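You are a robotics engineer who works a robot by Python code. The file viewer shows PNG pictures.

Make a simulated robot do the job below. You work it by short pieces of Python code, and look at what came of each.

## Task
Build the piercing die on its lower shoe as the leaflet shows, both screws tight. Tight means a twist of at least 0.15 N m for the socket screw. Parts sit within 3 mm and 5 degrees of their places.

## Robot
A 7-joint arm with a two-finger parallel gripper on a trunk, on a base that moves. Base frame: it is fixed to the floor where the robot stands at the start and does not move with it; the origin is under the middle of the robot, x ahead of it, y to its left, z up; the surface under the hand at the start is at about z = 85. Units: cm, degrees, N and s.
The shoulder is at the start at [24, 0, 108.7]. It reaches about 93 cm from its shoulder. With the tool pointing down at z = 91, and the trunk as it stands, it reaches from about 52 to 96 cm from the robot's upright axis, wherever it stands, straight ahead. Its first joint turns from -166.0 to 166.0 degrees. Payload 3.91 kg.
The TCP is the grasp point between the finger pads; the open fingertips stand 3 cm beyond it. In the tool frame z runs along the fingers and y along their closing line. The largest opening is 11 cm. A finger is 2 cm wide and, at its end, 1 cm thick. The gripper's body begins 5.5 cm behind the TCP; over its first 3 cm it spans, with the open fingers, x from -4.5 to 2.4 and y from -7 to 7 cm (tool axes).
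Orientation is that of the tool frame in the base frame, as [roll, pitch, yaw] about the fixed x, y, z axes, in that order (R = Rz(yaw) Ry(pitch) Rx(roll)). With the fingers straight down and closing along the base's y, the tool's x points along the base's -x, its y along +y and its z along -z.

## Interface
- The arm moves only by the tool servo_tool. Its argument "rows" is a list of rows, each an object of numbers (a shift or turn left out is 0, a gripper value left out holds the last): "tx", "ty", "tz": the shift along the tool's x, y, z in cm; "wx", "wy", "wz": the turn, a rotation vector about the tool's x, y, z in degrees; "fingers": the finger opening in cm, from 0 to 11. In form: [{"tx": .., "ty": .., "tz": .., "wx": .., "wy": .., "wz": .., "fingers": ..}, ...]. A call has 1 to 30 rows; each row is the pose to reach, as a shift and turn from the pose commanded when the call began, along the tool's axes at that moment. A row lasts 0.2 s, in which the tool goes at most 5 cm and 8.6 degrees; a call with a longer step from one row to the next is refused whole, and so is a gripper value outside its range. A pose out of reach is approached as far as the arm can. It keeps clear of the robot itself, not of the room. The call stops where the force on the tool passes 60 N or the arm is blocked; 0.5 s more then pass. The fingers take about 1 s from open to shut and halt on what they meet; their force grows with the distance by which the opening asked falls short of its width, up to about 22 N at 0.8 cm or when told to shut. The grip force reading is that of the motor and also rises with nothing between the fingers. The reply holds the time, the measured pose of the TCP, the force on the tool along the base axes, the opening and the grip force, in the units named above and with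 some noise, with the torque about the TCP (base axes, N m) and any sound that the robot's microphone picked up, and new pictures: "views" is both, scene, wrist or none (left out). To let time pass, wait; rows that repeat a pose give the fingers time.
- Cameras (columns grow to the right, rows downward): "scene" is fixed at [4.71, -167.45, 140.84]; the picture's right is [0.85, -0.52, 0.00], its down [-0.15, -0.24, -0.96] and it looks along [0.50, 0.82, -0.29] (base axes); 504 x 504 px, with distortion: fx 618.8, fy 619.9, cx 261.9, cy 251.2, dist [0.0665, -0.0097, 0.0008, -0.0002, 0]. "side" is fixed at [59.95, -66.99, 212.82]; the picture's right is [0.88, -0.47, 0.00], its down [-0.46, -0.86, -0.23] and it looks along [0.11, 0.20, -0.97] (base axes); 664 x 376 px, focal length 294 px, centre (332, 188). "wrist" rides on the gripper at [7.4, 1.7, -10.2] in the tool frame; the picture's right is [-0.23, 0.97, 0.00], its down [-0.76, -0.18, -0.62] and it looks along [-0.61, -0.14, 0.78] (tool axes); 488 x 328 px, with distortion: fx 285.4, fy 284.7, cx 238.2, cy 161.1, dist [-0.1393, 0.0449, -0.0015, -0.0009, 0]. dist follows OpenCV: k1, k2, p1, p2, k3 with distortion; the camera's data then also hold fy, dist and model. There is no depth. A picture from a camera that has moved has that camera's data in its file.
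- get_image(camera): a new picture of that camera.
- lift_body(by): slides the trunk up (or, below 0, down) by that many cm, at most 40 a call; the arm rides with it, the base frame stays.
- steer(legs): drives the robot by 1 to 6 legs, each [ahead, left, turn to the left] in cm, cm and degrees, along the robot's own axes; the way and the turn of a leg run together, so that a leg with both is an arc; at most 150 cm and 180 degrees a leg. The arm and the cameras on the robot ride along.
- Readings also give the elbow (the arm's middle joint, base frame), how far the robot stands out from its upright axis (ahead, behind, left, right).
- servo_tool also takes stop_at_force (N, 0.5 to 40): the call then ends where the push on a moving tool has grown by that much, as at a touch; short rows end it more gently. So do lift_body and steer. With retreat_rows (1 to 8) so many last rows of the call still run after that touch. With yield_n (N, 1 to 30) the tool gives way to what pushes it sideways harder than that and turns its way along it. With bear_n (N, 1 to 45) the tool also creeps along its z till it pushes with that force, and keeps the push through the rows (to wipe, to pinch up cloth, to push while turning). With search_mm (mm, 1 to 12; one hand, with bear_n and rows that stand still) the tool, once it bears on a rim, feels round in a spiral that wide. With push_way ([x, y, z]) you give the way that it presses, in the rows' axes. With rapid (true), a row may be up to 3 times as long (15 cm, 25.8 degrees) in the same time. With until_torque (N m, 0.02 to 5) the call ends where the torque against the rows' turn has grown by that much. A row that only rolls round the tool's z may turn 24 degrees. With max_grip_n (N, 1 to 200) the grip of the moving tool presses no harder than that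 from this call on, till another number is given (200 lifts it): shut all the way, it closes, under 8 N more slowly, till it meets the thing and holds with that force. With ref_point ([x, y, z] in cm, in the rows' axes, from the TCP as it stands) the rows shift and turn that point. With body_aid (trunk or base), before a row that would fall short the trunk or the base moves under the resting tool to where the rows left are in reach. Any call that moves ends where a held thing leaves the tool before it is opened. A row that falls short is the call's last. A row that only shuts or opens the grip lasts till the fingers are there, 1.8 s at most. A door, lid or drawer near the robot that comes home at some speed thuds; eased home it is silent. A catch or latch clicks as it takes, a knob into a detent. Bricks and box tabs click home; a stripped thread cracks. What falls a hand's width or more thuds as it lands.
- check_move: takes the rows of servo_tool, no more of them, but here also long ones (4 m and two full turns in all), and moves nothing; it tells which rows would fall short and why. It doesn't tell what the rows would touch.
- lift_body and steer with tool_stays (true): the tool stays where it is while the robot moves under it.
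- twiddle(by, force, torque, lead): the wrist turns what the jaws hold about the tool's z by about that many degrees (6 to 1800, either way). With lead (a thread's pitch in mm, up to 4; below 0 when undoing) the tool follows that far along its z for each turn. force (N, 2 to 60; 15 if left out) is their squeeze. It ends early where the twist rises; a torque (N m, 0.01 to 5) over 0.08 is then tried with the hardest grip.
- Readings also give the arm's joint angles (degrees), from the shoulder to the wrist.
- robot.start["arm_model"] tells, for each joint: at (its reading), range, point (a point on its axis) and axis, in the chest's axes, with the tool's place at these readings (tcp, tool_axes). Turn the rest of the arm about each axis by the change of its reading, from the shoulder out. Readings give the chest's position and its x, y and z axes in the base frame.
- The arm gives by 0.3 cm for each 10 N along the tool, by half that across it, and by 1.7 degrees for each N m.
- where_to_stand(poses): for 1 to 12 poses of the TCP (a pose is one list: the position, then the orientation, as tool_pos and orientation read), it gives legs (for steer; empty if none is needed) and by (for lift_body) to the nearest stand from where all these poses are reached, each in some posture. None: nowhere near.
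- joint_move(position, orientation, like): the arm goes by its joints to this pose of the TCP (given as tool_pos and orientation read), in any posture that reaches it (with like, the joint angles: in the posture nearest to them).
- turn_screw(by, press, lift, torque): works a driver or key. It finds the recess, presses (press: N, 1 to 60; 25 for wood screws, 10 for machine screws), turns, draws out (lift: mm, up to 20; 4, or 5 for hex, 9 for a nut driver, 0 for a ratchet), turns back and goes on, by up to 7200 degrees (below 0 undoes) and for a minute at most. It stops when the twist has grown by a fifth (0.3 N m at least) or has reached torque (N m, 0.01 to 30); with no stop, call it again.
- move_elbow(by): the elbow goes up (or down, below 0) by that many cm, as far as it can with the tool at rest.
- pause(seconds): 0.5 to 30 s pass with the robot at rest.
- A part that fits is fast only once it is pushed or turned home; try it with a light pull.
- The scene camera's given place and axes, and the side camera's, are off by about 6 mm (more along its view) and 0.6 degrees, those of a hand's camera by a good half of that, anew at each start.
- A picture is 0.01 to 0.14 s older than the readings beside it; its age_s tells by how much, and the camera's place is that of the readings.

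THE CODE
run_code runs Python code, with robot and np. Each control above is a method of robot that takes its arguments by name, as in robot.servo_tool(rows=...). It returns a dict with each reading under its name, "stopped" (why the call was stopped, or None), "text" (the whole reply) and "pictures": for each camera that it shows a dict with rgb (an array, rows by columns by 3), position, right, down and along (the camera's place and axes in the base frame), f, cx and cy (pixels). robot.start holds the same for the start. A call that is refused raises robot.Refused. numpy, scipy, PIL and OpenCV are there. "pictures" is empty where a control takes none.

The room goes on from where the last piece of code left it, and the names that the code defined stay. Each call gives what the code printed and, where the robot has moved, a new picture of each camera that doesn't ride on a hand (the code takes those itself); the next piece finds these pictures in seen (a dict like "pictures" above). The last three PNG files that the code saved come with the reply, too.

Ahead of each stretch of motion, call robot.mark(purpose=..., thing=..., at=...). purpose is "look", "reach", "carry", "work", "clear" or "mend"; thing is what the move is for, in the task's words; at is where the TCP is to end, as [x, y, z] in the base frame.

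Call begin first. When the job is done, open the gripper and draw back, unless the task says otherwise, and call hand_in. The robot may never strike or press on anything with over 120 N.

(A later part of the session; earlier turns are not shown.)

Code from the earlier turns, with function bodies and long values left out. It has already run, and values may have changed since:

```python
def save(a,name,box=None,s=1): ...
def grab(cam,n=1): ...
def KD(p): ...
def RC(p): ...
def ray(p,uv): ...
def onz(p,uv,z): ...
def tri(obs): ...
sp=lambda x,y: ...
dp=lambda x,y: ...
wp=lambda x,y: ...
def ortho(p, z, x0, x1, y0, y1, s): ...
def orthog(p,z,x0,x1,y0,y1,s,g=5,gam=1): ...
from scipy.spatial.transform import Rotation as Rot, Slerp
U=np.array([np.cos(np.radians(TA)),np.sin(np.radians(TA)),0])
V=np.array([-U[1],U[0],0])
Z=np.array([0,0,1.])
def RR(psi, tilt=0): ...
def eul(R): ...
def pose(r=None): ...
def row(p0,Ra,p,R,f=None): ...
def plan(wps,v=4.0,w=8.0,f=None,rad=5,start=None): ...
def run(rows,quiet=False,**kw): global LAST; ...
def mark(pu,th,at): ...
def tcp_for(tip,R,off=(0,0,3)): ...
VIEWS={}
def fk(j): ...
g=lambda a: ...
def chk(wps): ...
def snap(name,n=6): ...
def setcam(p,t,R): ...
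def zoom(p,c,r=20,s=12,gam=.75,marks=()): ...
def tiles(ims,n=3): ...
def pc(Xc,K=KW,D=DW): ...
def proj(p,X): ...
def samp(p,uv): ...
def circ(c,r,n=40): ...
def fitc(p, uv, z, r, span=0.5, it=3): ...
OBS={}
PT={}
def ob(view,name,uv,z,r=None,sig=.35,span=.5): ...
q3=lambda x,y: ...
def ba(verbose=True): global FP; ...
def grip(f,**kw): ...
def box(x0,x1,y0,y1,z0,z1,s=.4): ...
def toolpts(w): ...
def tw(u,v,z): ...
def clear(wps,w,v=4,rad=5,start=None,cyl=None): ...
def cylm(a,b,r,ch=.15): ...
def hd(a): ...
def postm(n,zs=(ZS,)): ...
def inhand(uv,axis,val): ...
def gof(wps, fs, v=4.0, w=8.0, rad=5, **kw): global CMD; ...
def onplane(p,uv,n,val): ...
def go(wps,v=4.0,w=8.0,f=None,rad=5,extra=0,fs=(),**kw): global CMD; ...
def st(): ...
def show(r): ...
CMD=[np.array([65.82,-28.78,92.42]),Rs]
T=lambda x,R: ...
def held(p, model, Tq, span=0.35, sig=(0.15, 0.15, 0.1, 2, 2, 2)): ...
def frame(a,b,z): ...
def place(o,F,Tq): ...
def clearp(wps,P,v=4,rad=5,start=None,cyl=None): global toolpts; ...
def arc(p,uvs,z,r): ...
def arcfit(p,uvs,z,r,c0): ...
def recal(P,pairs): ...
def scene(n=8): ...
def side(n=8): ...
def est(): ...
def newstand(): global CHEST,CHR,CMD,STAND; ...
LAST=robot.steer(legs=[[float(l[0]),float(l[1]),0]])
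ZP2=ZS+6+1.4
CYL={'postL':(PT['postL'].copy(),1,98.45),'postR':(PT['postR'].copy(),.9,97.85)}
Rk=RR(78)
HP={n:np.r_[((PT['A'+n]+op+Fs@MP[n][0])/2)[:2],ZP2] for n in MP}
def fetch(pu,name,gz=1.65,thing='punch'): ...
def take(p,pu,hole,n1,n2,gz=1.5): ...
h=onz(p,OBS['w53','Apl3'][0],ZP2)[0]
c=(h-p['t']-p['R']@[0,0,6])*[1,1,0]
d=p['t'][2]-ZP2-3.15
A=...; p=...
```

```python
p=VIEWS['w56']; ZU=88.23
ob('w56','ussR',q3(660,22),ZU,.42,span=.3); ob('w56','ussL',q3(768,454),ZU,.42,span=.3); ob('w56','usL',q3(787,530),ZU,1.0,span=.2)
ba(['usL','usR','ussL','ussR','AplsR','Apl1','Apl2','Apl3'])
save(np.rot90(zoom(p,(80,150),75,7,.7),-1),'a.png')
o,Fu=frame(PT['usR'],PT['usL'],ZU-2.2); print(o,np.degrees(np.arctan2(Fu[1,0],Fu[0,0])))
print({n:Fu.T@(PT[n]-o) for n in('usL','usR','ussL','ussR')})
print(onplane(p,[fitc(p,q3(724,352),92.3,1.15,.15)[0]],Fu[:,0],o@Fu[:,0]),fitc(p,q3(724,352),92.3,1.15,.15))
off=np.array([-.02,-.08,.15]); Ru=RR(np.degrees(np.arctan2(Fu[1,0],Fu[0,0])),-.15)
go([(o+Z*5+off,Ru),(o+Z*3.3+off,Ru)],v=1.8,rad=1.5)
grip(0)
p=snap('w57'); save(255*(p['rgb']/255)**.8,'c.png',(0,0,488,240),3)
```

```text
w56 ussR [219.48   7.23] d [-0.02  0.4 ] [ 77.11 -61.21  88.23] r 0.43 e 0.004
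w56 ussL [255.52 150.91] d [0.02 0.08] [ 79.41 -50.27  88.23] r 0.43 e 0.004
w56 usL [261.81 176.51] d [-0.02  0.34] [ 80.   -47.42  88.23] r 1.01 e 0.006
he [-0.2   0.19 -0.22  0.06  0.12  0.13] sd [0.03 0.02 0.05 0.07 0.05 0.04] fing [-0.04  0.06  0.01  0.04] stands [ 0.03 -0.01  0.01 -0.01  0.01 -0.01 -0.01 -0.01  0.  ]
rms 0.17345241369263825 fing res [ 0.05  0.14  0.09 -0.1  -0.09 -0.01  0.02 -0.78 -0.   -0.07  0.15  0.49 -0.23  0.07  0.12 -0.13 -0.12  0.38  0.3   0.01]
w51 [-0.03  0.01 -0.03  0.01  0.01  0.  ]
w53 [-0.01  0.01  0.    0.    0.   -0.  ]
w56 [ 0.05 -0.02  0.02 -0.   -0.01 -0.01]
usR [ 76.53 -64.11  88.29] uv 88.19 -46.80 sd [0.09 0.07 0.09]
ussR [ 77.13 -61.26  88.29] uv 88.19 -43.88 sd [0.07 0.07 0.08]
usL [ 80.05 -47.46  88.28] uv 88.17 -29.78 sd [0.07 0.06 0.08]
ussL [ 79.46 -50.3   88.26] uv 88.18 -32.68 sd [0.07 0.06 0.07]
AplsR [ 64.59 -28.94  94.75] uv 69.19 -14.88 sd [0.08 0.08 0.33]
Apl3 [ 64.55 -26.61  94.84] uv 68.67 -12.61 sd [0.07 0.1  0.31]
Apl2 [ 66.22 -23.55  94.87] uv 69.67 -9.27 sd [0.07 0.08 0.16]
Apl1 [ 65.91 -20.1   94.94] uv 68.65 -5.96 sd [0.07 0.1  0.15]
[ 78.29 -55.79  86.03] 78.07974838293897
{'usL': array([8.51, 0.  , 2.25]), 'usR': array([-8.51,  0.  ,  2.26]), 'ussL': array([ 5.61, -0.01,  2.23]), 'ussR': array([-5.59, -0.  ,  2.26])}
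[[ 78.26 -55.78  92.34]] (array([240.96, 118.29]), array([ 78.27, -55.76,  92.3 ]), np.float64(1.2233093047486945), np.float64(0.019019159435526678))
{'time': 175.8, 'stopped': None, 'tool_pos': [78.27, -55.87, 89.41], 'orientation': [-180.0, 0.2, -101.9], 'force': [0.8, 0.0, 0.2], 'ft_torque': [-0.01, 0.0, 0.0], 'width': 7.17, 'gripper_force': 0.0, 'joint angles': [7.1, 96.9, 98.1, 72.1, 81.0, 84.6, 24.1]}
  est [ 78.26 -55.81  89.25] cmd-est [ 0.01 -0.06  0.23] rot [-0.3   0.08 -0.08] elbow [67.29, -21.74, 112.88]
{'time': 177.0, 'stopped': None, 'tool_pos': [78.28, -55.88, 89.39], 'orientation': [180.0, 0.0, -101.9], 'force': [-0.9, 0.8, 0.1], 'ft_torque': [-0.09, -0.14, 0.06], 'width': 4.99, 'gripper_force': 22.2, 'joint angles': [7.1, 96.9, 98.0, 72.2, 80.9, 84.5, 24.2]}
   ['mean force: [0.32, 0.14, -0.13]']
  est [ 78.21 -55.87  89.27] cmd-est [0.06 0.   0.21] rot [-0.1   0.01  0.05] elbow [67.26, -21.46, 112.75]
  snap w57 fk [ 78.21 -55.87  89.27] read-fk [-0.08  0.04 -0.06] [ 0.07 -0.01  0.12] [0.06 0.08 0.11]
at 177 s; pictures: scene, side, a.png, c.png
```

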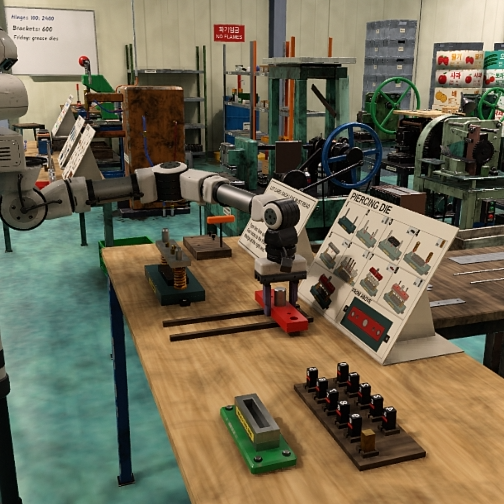

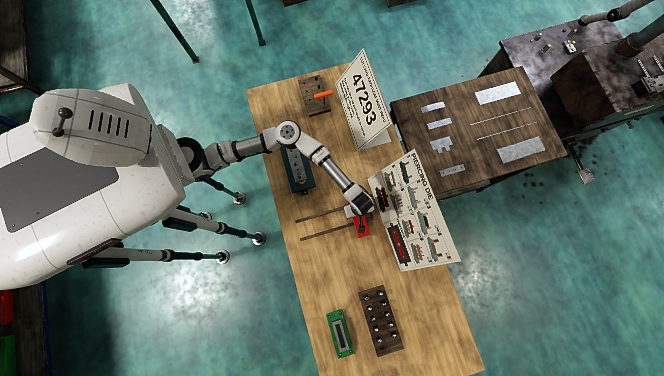

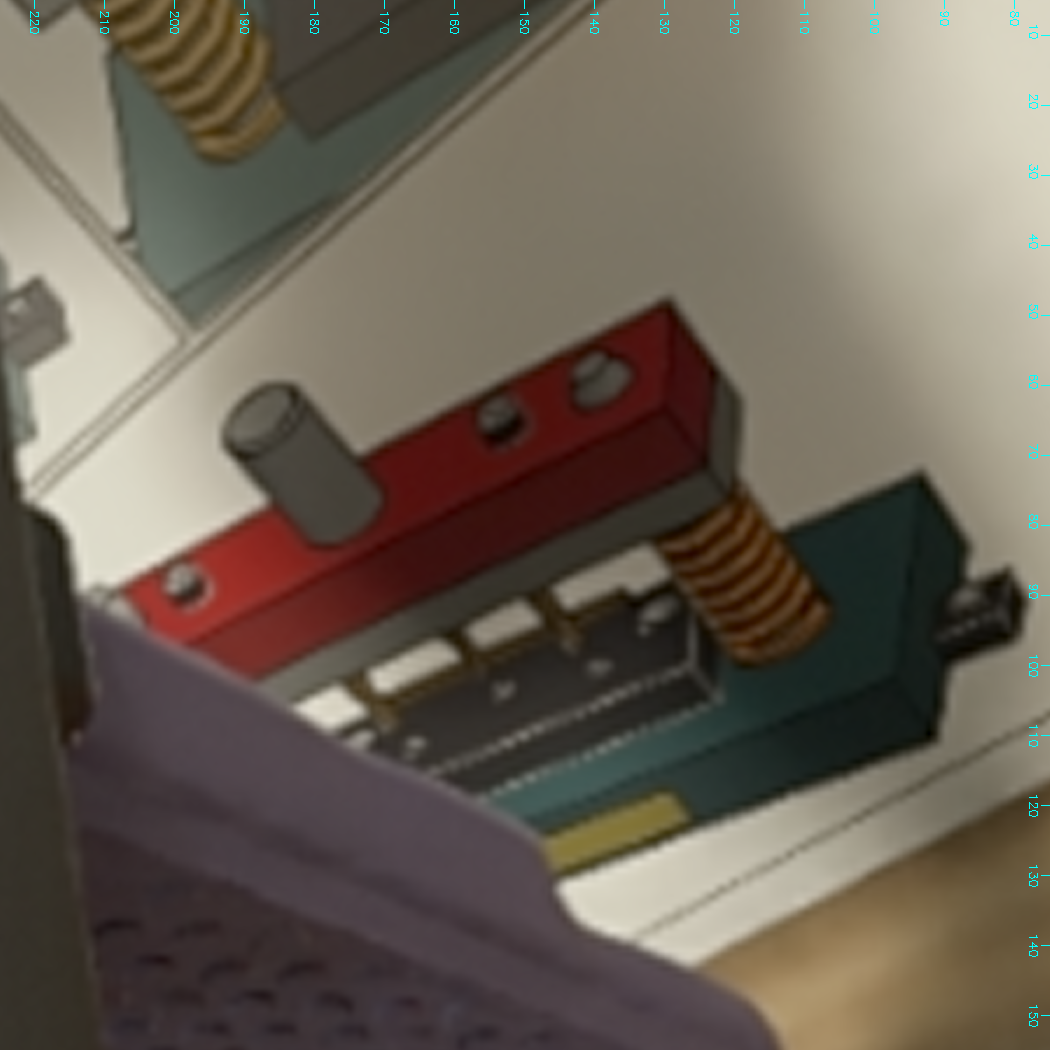

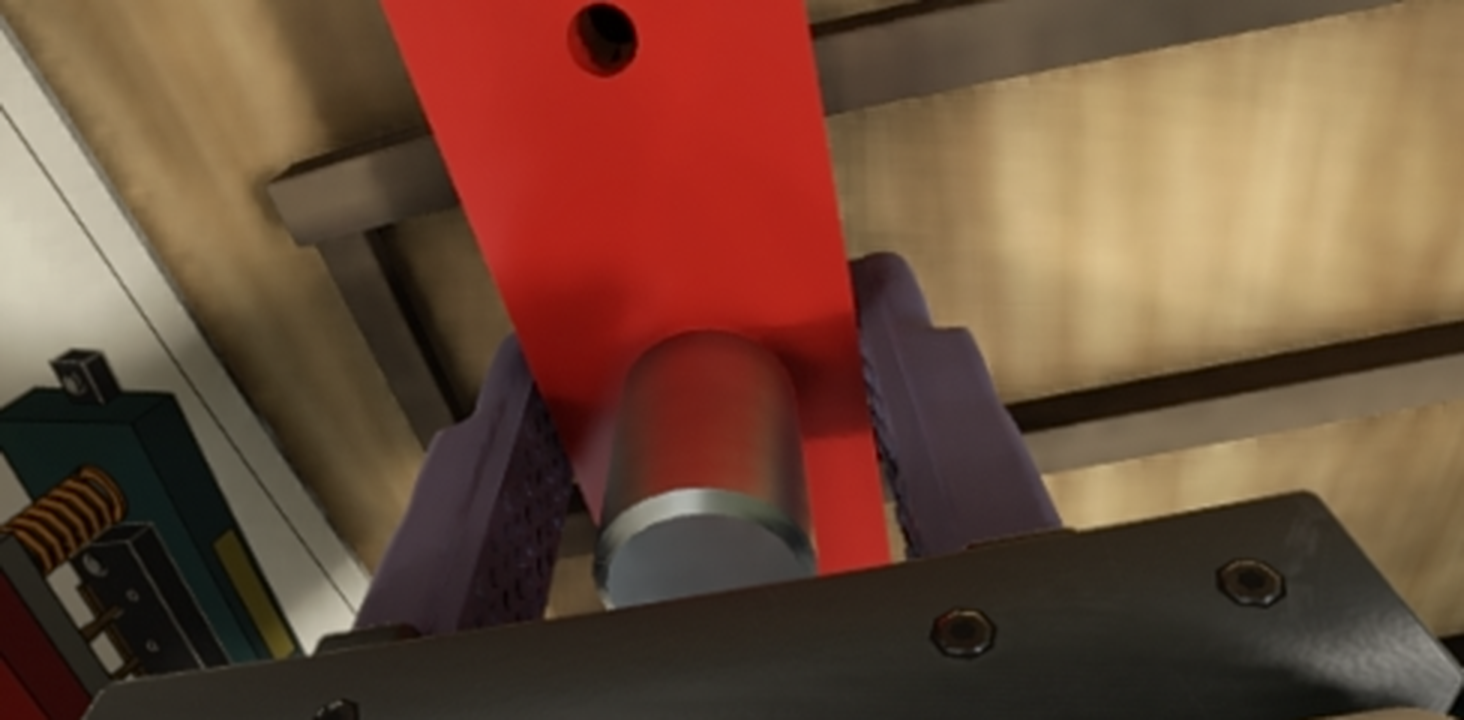

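```python
p=VIEWS['w57']; MU={'ussR':(Fu.T@(PT['ussR']-o),.43)}
Tq=held(p,MU,(p['R'].T@(o-p['t']),p['R'].T@Fu),sig=(.15,.15,.05,.1,.1,.1)); print(Tq)
Fs=np.c_[hd(78.1),hd(168.1),Z]; op2=np.array([65.70,-23.49,ZP2])
tg,Rg=place(op2,Fs,Tq); print(tg,eul(Rg))
mark('carry','upper shoe',tg)
go([(CMD[0]+Z*2,Ru)],v=.7)
q=snap('w58'); Tq2=held(q,MU,Tq,sig=(.1,.05,.1,.3,1.5,.3))
save(tiles([zoom(v,(235,150),55,6,.8) for v in(p,q)],2),'a.png')
s=scene(); save(zoom(s,(283,300),45,10,.7),'b.png')
```

```text
ussR [200.25  13.06] [ 1.18 -1.97] r 0.44 e 0.004 True
  held d [ 0.06  0.06  0.    0.   -0.    0.  ] res 0.0025482297260168707
(array([-0.05, -0.  ,  3.24]), array([[-1.,  0.,  0.],
       [ 0.,  1.,  0.],
       [-0.,  0., -1.]]))
[ 65.69 -23.53  98.3 ] [ 179.98   -0.05 -101.95]
{'time': 178.4, 'stopped': None, 'tool_pos': [78.33, -55.9, 91.14], 'orientation': [179.9, 0.0, -101.9], 'force': [-0.1, 0.3, -7.0], 'ft_torque': [0.01, 0.02, 0.0], 'width': 4.99, 'gripper_force': 22.4, 'joint angles': [7.0, 98.3, 97.0, 71.7, 79.9, 86.0, 24.6]}
  est [ 78.37 -55.81  91.12] cmd-est [-0.1  -0.06  0.36] rot [-0.13 -0.   -0.04] elbow [67.15, -21.42, 113.72]
  snap w58 fk [ 78.37 -55.81  91.12] read-fk [ 0.   -0.02 -0.01] [-0.04 -0.09  0.02] [-0.02  0.03 -0.1 ]
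   ussR [200.15  13.11] [-0.1   0.05] r 0.43 e 0.005 True
  held d [ 0.   -0.   -0.   -0.    0.02 -0.01] res 0.0007839533784874676
at 178 s; pictures: scene, side, a.png, b.png
```

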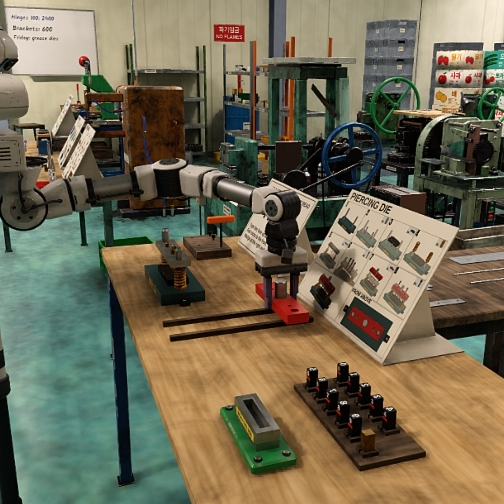

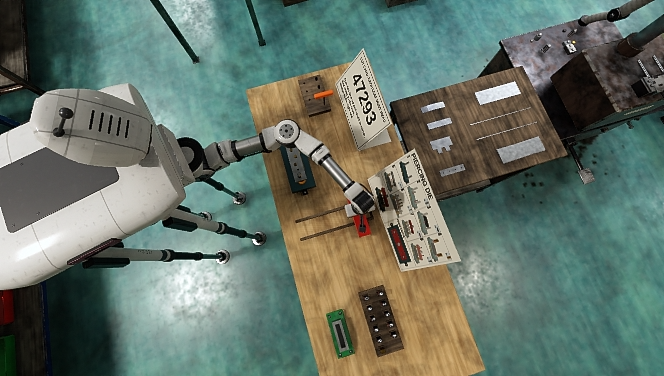

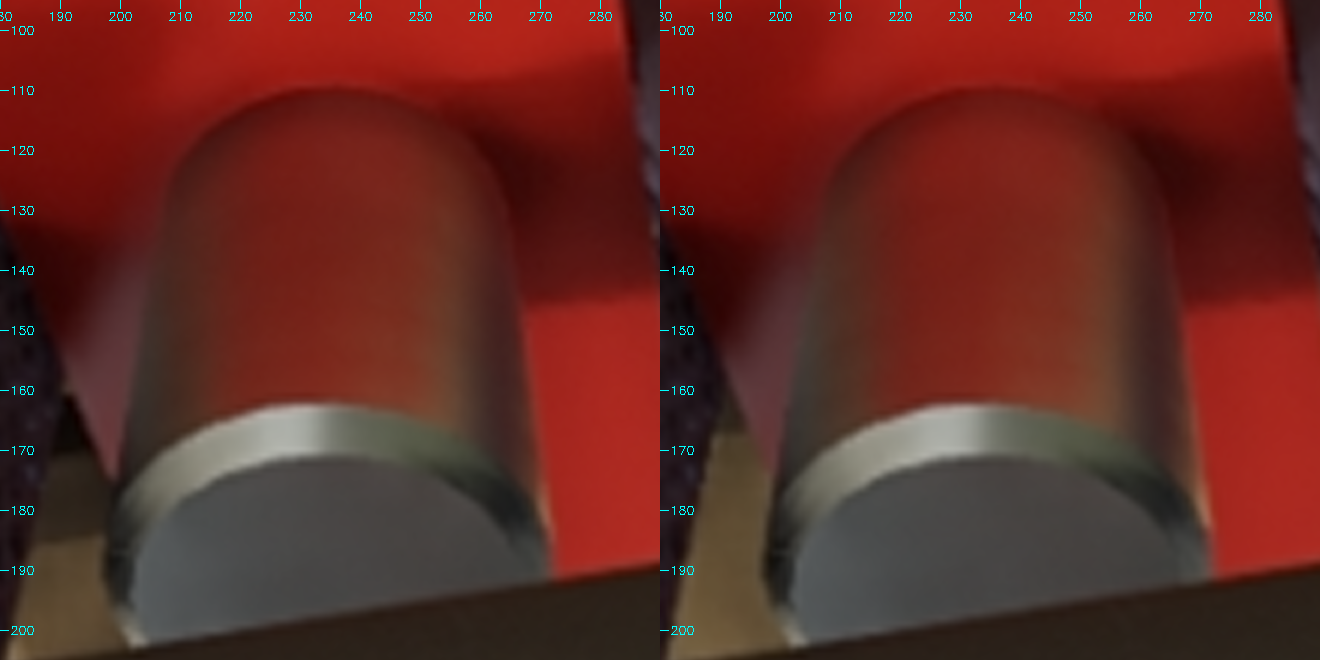

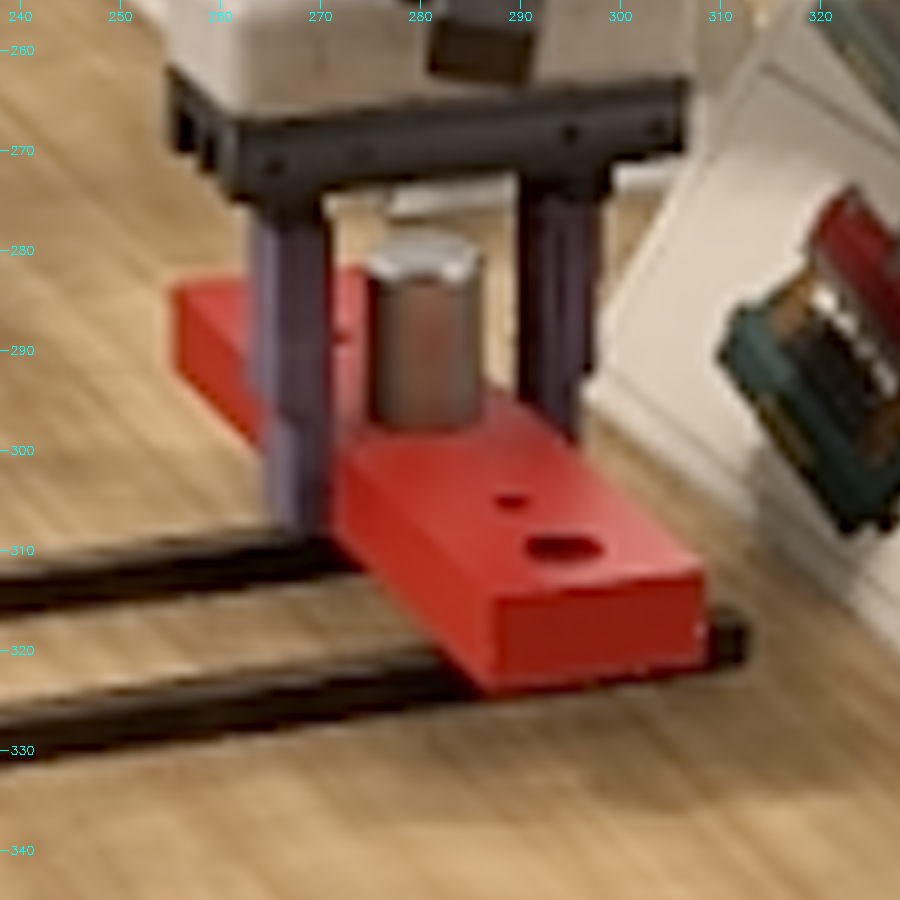

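```python
off=np.array([-.03,-.1,.1])
wps=[(np.r_[CMD[0][:2],106]-U*3,Ru),(tg+Z*8+off,Rg),(tg+Z*4.4+off,Rg)]
PB=box(-10.6,10.6,-2.6,2.6,0,2.2)@Tq[1].T+Tq[0]
chk(wps+[(tg,Rg)]); assert clearp(wps,PB,3,5)>.8
go(wps,v=3,rad=5)
p=snap('w59'); Tq2=held(p,MU,Tq,sig=(.1,.05,.1,.3,1.5,.3))
c=(tg-p['t'])*[1,1,0]; w=Rot.from_matrix(Rg@p['R'].T).as_rotvec(degrees=True); print(c,w)
assert np.linalg.norm(c)<.4 and np.linalg.norm(Tq2[0]-Tq[0])<.1
Rn=Rot.from_rotvec(w*.6,degrees=True).as_matrix()@CMD[1]; c*=.7
go([(CMD[0]+c-Z*.7,Rn),(CMD[0]+c-Z*5.3,Rn)],v=.4,rad=.2,stop_at_force=12)
p=snap('w60'); print(p['t']-tg); Tq2=held(p,MU,Tq,sig=(.1,.05,.1,.3,1.5,.3))
s=scene(); save(zoom(s,(175,250),40,12,.7),'a.png')
```

```text
every row is in reach
clear {('part', 'postL'): 1.11, ('part', 'postR'): 1.71}
{'time': 182.7, 'stopped': None, 'tool_pos': [65.72, -23.6, 102.62], 'orientation': [180.0, 0.0, -101.9], 'force': [-0.1, -0.2, -8.0], 'ft_torque': [-0.03, 0.02, 0.02], 'width': 4.99, 'gripper_force': 22.1, 'joint angles': [-51.1, 104.3, 72.0, 128.1, 67.7, 94.7, 22.2]}
  est [ 65.76 -23.54 102.55] cmd-est [-0.1  -0.1   0.25] rot [-0.    0.08 -0.08] elbow [56.16, 11.1, 118.84]
  snap w59 fk [ 65.76 -23.54 102.55] read-fk [-0.03 -0.15 -0.03] [-0.04 -0.06  0.07] [ 0.03  0.18 -0.04]
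   ussR [200.36  12.89] [ 0.1  -0.17] r 0.44 e 0.005 True
  held d [ 0.    0.    0.    0.   -0.06  0.01] res 0.0009450995328847966
[-0.07  0.   -0.  ] [-0.    0.08 -0.08]
{'time': 186.1, 'stopped': "stopped in row 14: the force on the tool changed by as much as was asked; the commanded pose now lies on the row's line, as far along as the tool got", 'tool_pos': [65.68, -23.53, 98.28], 'orientation': [180.0, 0.0, -101.9], 'force': [-1.4, -1.0, -4.8], 'ft_torque': [0.02, -0.05, -0.01], 'width': 4.99, 'gripper_force': 21.5, 'joint angles': [-51.1, 101.7, 77.7, 130.9, 73.2, 91.4, 21.2]}
  est [ 65.67 -23.52  98.21] cmd-est [-0.06 -0.11  0.  ] rot [-0.04  0.11 -0.1 ] elbow [56.54, 11.79, 117.07]
  snap w60 fk [ 65.67 -23.52  98.21] read-fk [ 0.   -0.18  0.11] [ 0.01 -0.01  0.07] [-0.02  0.07 -0.06]
[-0.02  0.02 -0.09]
   ussR [200.27  13.1 ] [0.02 0.04] r 0.43 e 0.004 True
  held d [-0.    0.    0.    0.    0.01  0.  ] res 0.00010648760289200254
at 186 s; pictures: scene, side, a.png
```

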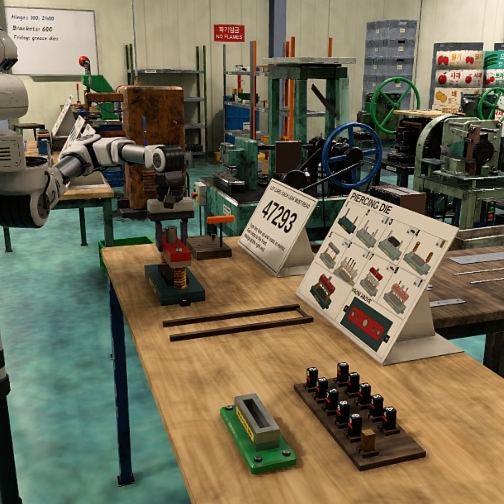

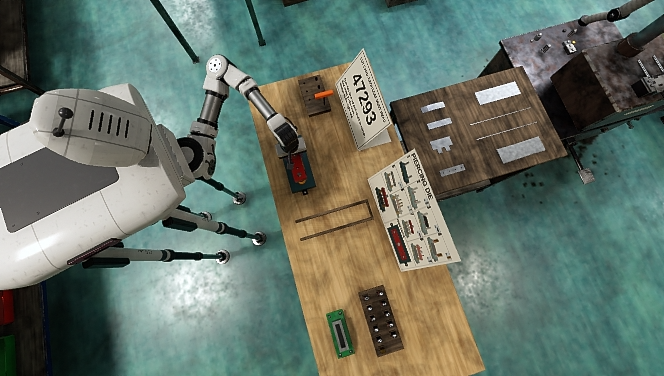

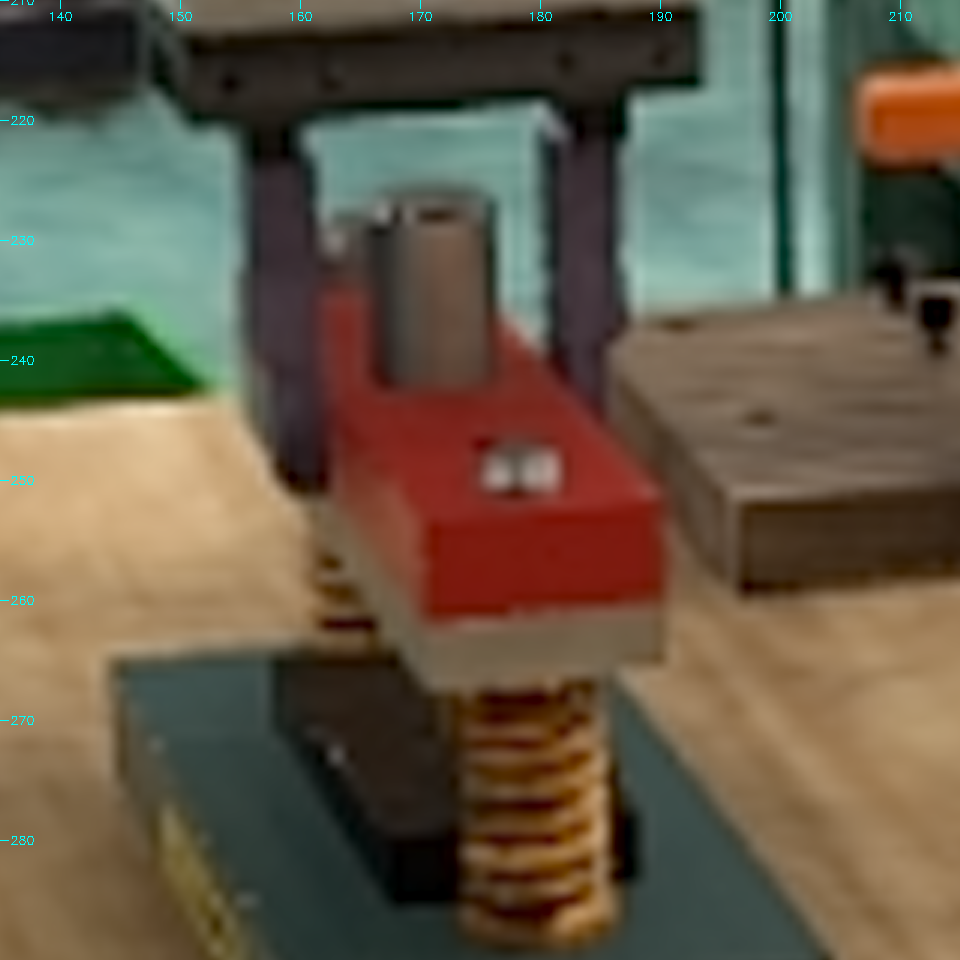

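```python
mark('clear','upper shoe',CMD[0]+Z*9); grip(6.6,max_grip_n=14)
p=snap('w61'); ZU2=97.24
ob('w61','BR',(200.3,13.1),ZU2,.43,span=.3)
CYL['shank']=(op2.copy(),1.42,101.4)
Rk=RR(78); off=np.array([-.08,-.08,.14]); sc=PT['sc1'].copy()
wps=[(np.r_[CMD[0][:2],110],Rk),(np.r_[sc[:2],105],Rk),(sc+Z*4.8+off,Rk)]
chk(wps+[(sc+Z*1.9,Rk)]); assert clear(wps+[(sc+Z*1.9,Rk)],5,3.5,4)>.8
mark('reach','socket screw',sc+Z*1.9); go(wps,v=3.5,rad=4,fs=[(.3,2.6)])
p=snap('w62')
save(zoom(p,(240,115),55,9,.55,marks=[proj(p,circ(sc,.6)),proj(p,circ(PT['sc2'],.6))]),'a.png')
save(255*(p['rgb']/255)**.7,'c.png',(0,0,488,240),3)
```

```text
{'time': 186.8, 'stopped': None, 'tool_pos': [65.54, -23.61, 98.31], 'orientation': [180.0, 0.0, -101.9], 'force': [0.2, -0.2, 0.0], 'ft_torque': [0.02, 0.0, 0.0], 'width': 6.59, 'gripper_force': 0.1, 'joint angles': [-51.2, 101.7, 77.7, 131.0, 73.2, 91.3, 21.2]}
   ['mean force: [0.36, -0.35, -1.18]']
  est [ 65.59 -23.54  98.22] cmd-est [ 0.02 -0.09 -0.  ] rot [ 0.01  0.12 -0.1 ] elbow [56.54, 11.79, 117.07]
  snap w61 fk [ 65.59 -23.54  98.22] read-fk [0.04 0.04 0.01] [-0.05 -0.07  0.09] [ 0.    0.16 -0.02]
w61 BR [198.17  12.67] d [-2.13 -0.43] [ 64.51 -29.01  97.24] r 0.43 e 0.004
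every row is in reach
clear {('f', 'shank'): 1.02, ('b', 'shank'): 2.63, ('c', 'key0'): 1.83, ('c', 'key1'): 1.83, ('c', 'key2'): 1.84, ('c', 'key3'): 1.93, ('c', 'key4'): 3.01}
{'time': 191.1, 'stopped': None, 'tool_pos': [92.09, 4.61, 93.99], 'orientation': [180.0, 0.2, -102.0], 'force': [0.4, 0.0, 0.7], 'ft_torque': [0.01, -0.02, 0.0], 'width': 2.57, 'gripper_force': 0.0, 'joint angles': [-51.7, 96.1, 89.8, 69.8, 84.5, 92.2, 84.4]}
  est [92.09  4.66 93.9 ] cmd-est [-0.16 -0.05  0.05] rot [-0.15  0.1   0.03] elbow [56.75, 12.24, 112.95]
  snap w62 fk [92.09  4.66 93.9 ] read-fk [-0.04  0.05  0.11] [-0.   -0.05  0.09] [0.05 0.06 0.04]
at 191 s; pictures: scene, side, a.png, c.png
```

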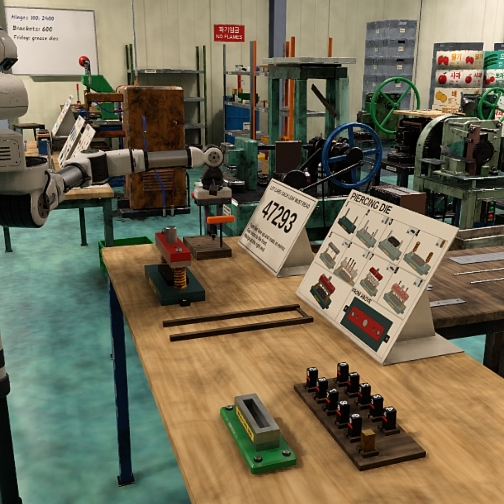

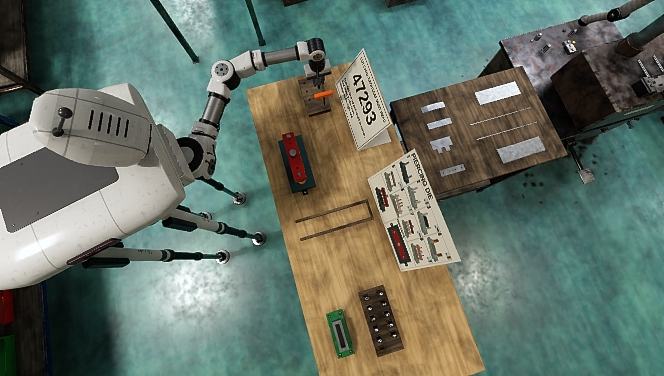

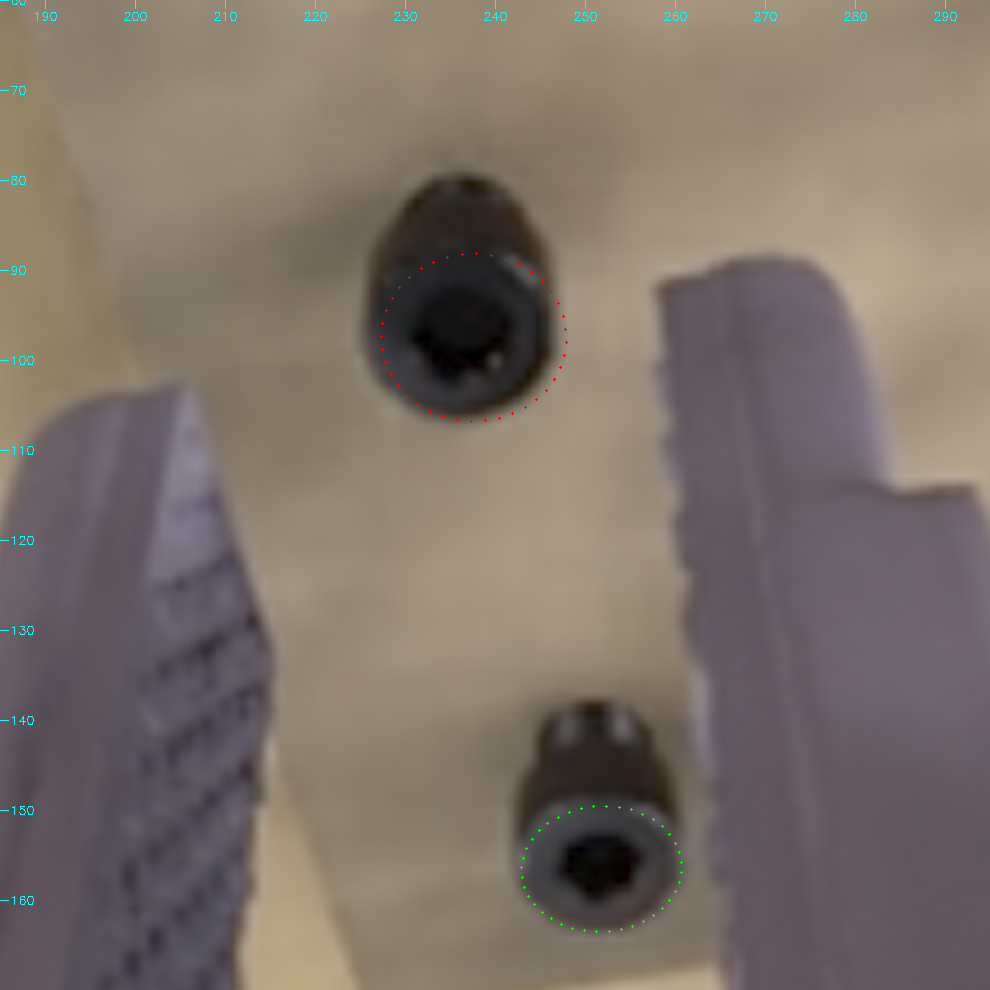

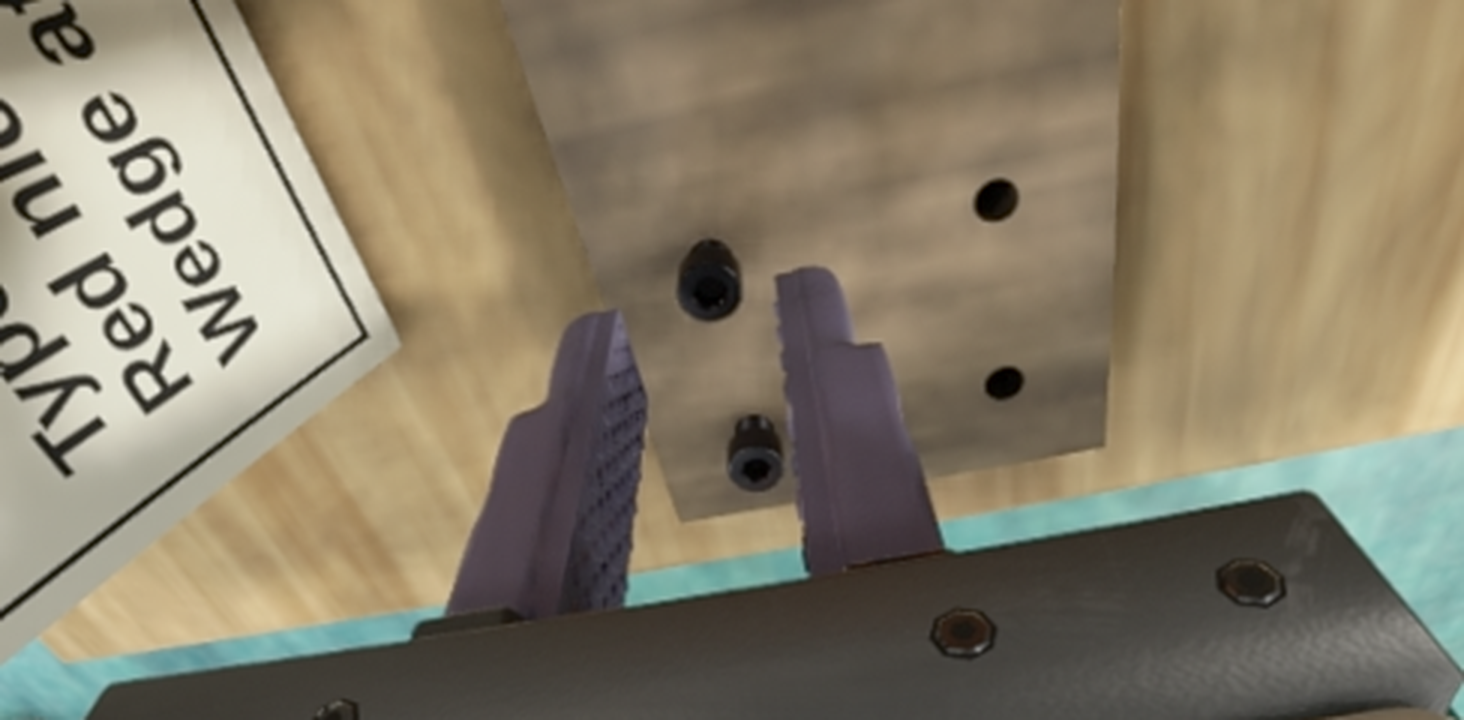

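```python
ob('w62','sc1',(236.2,97.4),89); ob('w62','sc2',(251.6,156.5),89); ob('w62','pb2',q3(996,200),87.5,.45,span=.3); ob('w62','pb3',q3(1004,383),87.5,.45,span=.3)
ba(['sc1','sc2','kb'])
BL=np.r_[(op2+hd(78.1)*5.6)[:2],ZU2]; BR=np.r_[(op2-hd(78.1)*5.6)[:2],ZU2]; print(BL,BR)
def takes(p,sc,hole,n1,n2,gz=1.85,L=4.1,hov=.9):
    off=(CMD[0]-p['t'])*[1,1,0]+[0,-.02,.1]
    go([(sc+Z*gz+off,Rk)],v=1.4); grip(0); a=snap(n1)
    assert LAST['width']>.9
    off=np.array([-.06,-.11,.2]); tg=tcp_for(hole,Rk,[0,0,gz+L])
    wps=[(np.r_[CMD[0][:2],111],Rk),(tg+Z*6.5+off,Rk),(tg+Z*hov+off,Rk)]
    assert clearp(wps,np.vstack([circ([0,0,z],.4,8) for z in np.arange(2,6.1,.5)]),3.2,4)>.8
    mark('carry','socket screw',hole+Z*3.5); go(wps,v=3.2,rad=4); p=snap(n2); s=scene(12)
    ln=np.array([p['t']+p['R']@[0,0,z] for z in (2,3,4,5,6)])
    save(tiles([zoom(q,(238,105),42,8,.55,marks=[proj(q,circ(hole,.43)),proj(q,np.vstack([circ(q['t']+q['R']@[0,0,z],r_) for z,r_ in((gz,.55),(gz+L,.38))]))]) for q in(a,p)],2),'a.png')
    save(zoom(s,proj(s,ln[2])[0],20,22,.7,marks=[proj(s,circ(hole,.41)),proj(s,ln)]),'b.png')
    save(255*(p['rgb']/255)**.7,'c.png',(0,0,488,240),3)
    return p
p=takes(VIEWS['w62'],PT['sc1'].copy(),BL,'w63','w64')
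```

```text
w62 pb2 [331.6   66.49] d [0.1  0.32] [86.24  5.82 87.5 ] r 0.46 e 0.004
w62 pb3 [334.29 127.33] d [0.13 0.17] [87.16 10.21 87.5 ] r 0.46 e 0.004
he [-0.2   0.19 -0.22  0.05  0.13  0.12] sd [0.03 0.02 0.05 0.07 0.05 0.04] fing [-0.04  0.06  0.    0.04] stands [ 0.03 -0.01  0.01 -0.01  0.01 -0.01 -0.02 -0.01  0.  ]
rms 0.1760903297949344 fing res [ 0.06  0.16  0.09 -0.1  -0.1  -0.02  0.02 -0.8  -0.   -0.07  0.15  0.49 -0.23  0.06  0.11 -0.12 -0.13  0.38  0.29  0.01]
w56 [ 0.04 -0.03  0.01 -0.   -0.01 -0.01]
w61 [-0. -0. -0.  0.  0. -0.]
w62 [-0.02  0.03  0.01  0.01  0.01 -0.01]
kb [90.06 -4.17 87.74] uv 88.96 14.65 sd [0.18 0.07 0.35]
sc1 [92.04  4.69 88.99] uv 89.06 23.72 sd [0.07 0.07 0.09]
sc2 [92.99  9.04 89.04] uv 89.08 28.18 sd [0.07 0.08 0.1 ]
[ 66.85 -18.01  97.24] [ 64.55 -28.97  97.24]
{'time': 192.4, 'stopped': None, 'tool_pos': [92.04, 4.56, 90.97], 'orientation': [-179.9, 0.2, -102.0], 'force': [0.1, -0.4, -0.3], 'ft_torque': [0.01, -0.01, 0.0], 'width': 2.57, 'gripper_force': 0.1, 'joint angles': [-52.1, 93.9, 91.4, 70.9, 86.0, 89.9, 83.9]}
  est [91.98  4.6  90.87] cmd-est [-0.07 -0.01  0.07] rot [-0.13  0.11  0.05] elbow [56.81, 12.26, 111.24]
{'time': 193.7, 'stopped': None, 'tool_pos': [92.04, 4.57, 90.95], 'orientation': [-179.9, 0.2, -102.0], 'force': [0.5, 0.5, -0.4], 'ft_torque': [0.03, 0.01, -0.02], 'width': 1.27, 'gripper_force': 11.3, 'joint angles': [-52.1, 93.9, 91.4, 70.9, 86.0, 89.9, 83.9]}
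   ['mean force: [0.07, -0.06, 0.13]']
  est [91.98  4.61 90.86] cmd-est [-0.07 -0.01  0.07] rot [-0.13  0.11  0.05] elbow [56.81, 12.26, 111.24]
  snap w63 fk [91.98  4.61 90.86] read-fk [-0.09 -0.17  0.02] [ 0.06 -0.04  0.09] [0.05 0.02 0.04]
clear {('f', 'postL'): 3.03, ('f', 'shank'): 3.05, ('c', 'key0'): 2.15, ('c', 'key1'): 2.15, ('c', 'key2'): 2.15, ('c', 'key3'): 2.26, ('c', 'key4'): 3.27, ('part', 'postL'): 1.61, ('part', 'shank'): 3.66}
{'time': 198.1, 'stopped': None, 'tool_pos': [66.62, -18.14, 104.29], 'orientation': [-179.9, 0.2, -102.0], 'force': [0.1, 0.7, -0.2], 'ft_torque': [0.01, -0.01, -0.02], 'width': 1.26, 'gripper_force': 11.8, 'joint angles': [-62.0, 110.6, 72.2, 127.2, 63.1, 91.0, 33.9]}
  est [ 66.66 -18.1  104.14] cmd-est [ 0.13 -0.02  0.15] rot [-0.15  0.05  0.  ] elbow [50.21, 13.94, 122.52]
  snap w64 fk [ 66.66 -18.1  104.14] read-fk [-0.02 -0.05  0.19] [-0.04 -0.04  0.15] [ 0.09 -0.06  0.02]
at 198 s; pictures: scene, side, a.png, b.png, c.png
```

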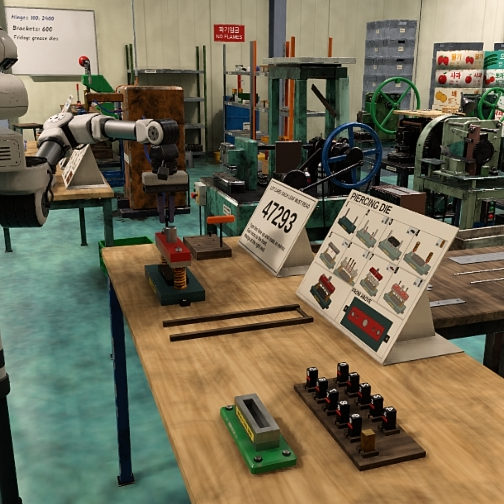

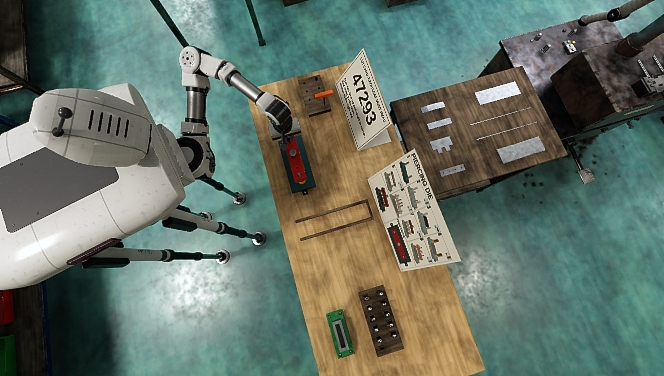

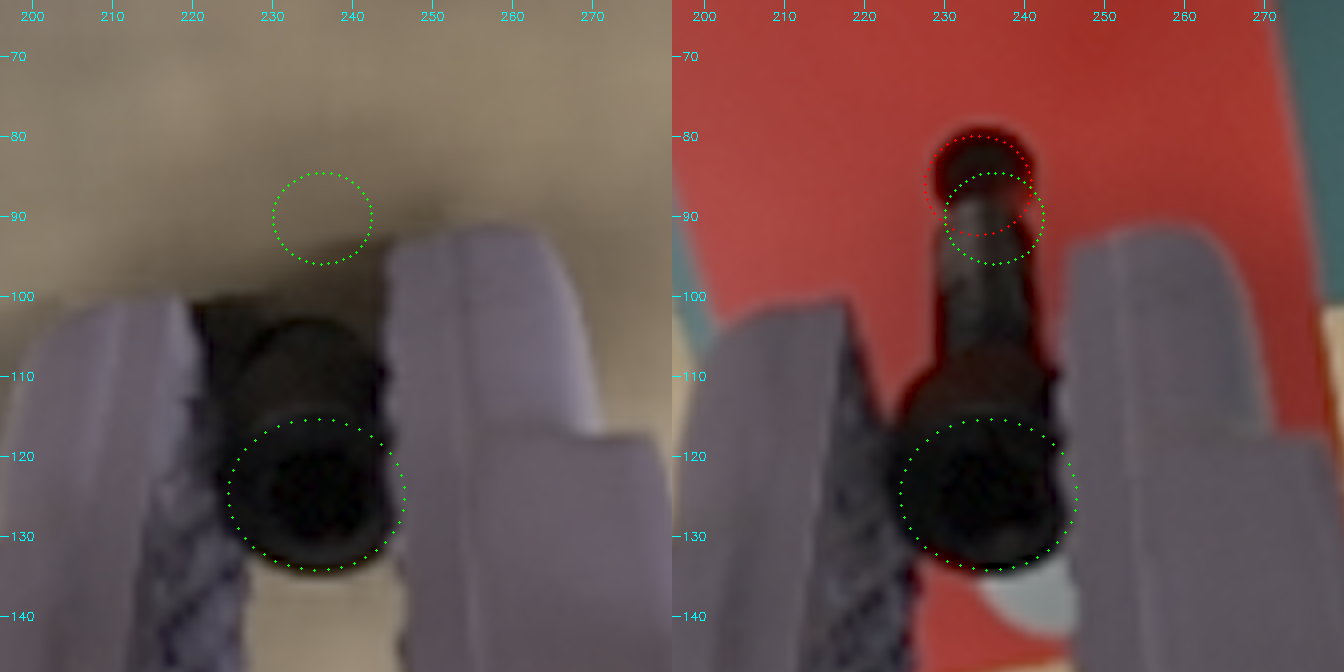

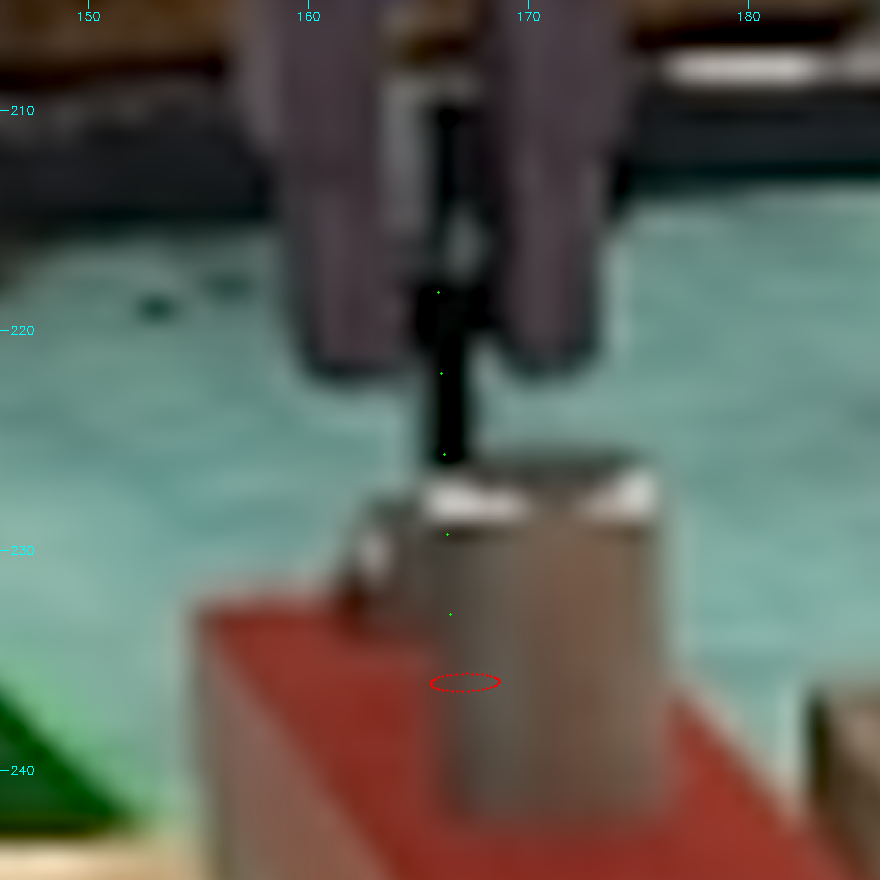

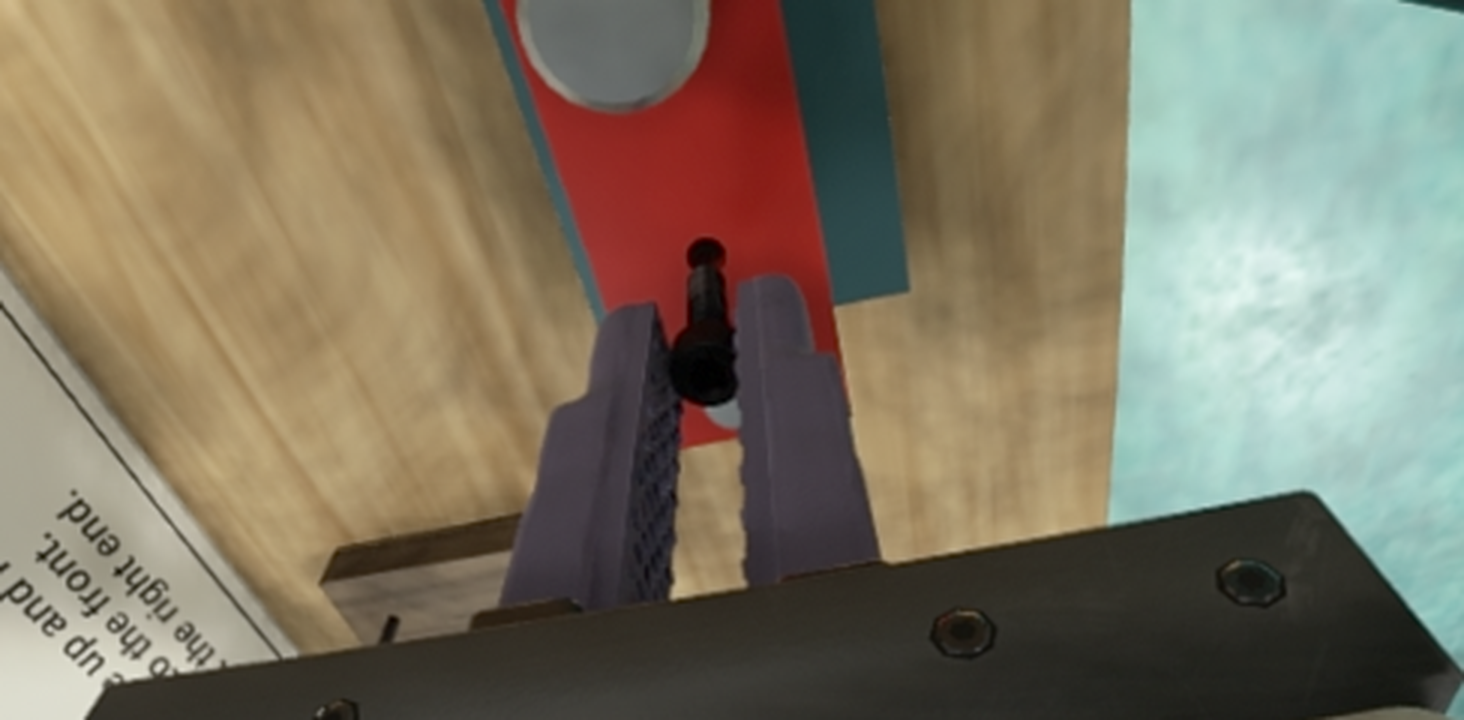

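```python
h,e=arcfit(p,[(228.2,86),(229.7,81.3),(235,78.7),(240,81),(241.7,85.5)],ZU2,.43,BL); print(h,e)
tip=inhand((235,92.2),[0,0,1],5.67); print(tip)
c=(h-p['t']-p['R']@tip)*[1,1,0]; print(c); d=p['t'][2]-ZU2-3.1
go([(CMD[0]+c-Z*.6,Rk),(CMD[0]+c-Z*d,Rk)],v=.3,rad=.2,stop_at_force=5)
p=snap('w65'); print(p['t']-h)
save(zoom(p,(238,115),40,11,.55,marks=[proj(p,circ(h,.43)),proj(p,circ(p['t']+p['R']@[0,0,1.85],.55))]),'a.png')
```

```text
[ 66.78 -18.06  97.24] [ 0.01 -0.01  0.01 -0.    0.01]
[ 0.02 -0.07  5.67]
[ 0.05  0.06 -0.  ]
{'time': 201.3, 'stopped': None, 'tool_pos': [66.74, -18.1, 100.63], 'orientation': [-179.9, 0.1, -102.1], 'force': [0.2, -1.7, 0.1], 'ft_torque': [-0.03, -0.03, 0.0], 'width': 1.26, 'gripper_force': 12.0, 'joint angles': [-61.7, 108.5, 77.0, 129.6, 67.8, 87.9, 33.0]}
  est [ 66.79 -18.03 100.47] cmd-est [ 0.05 -0.03  0.02] rot [-0.11  0.13  0.06] elbow [50.67, 14.4, 121.01]
  snap w65 fk [ 66.79 -18.03 100.47] read-fk [ 0.02 -0.04  0.08] [-0.05 -0.07  0.16] [ 0.   -0.11  0.08]
[0.01 0.04 3.23]
at 201 s; pictures: scene, side, a.png
```

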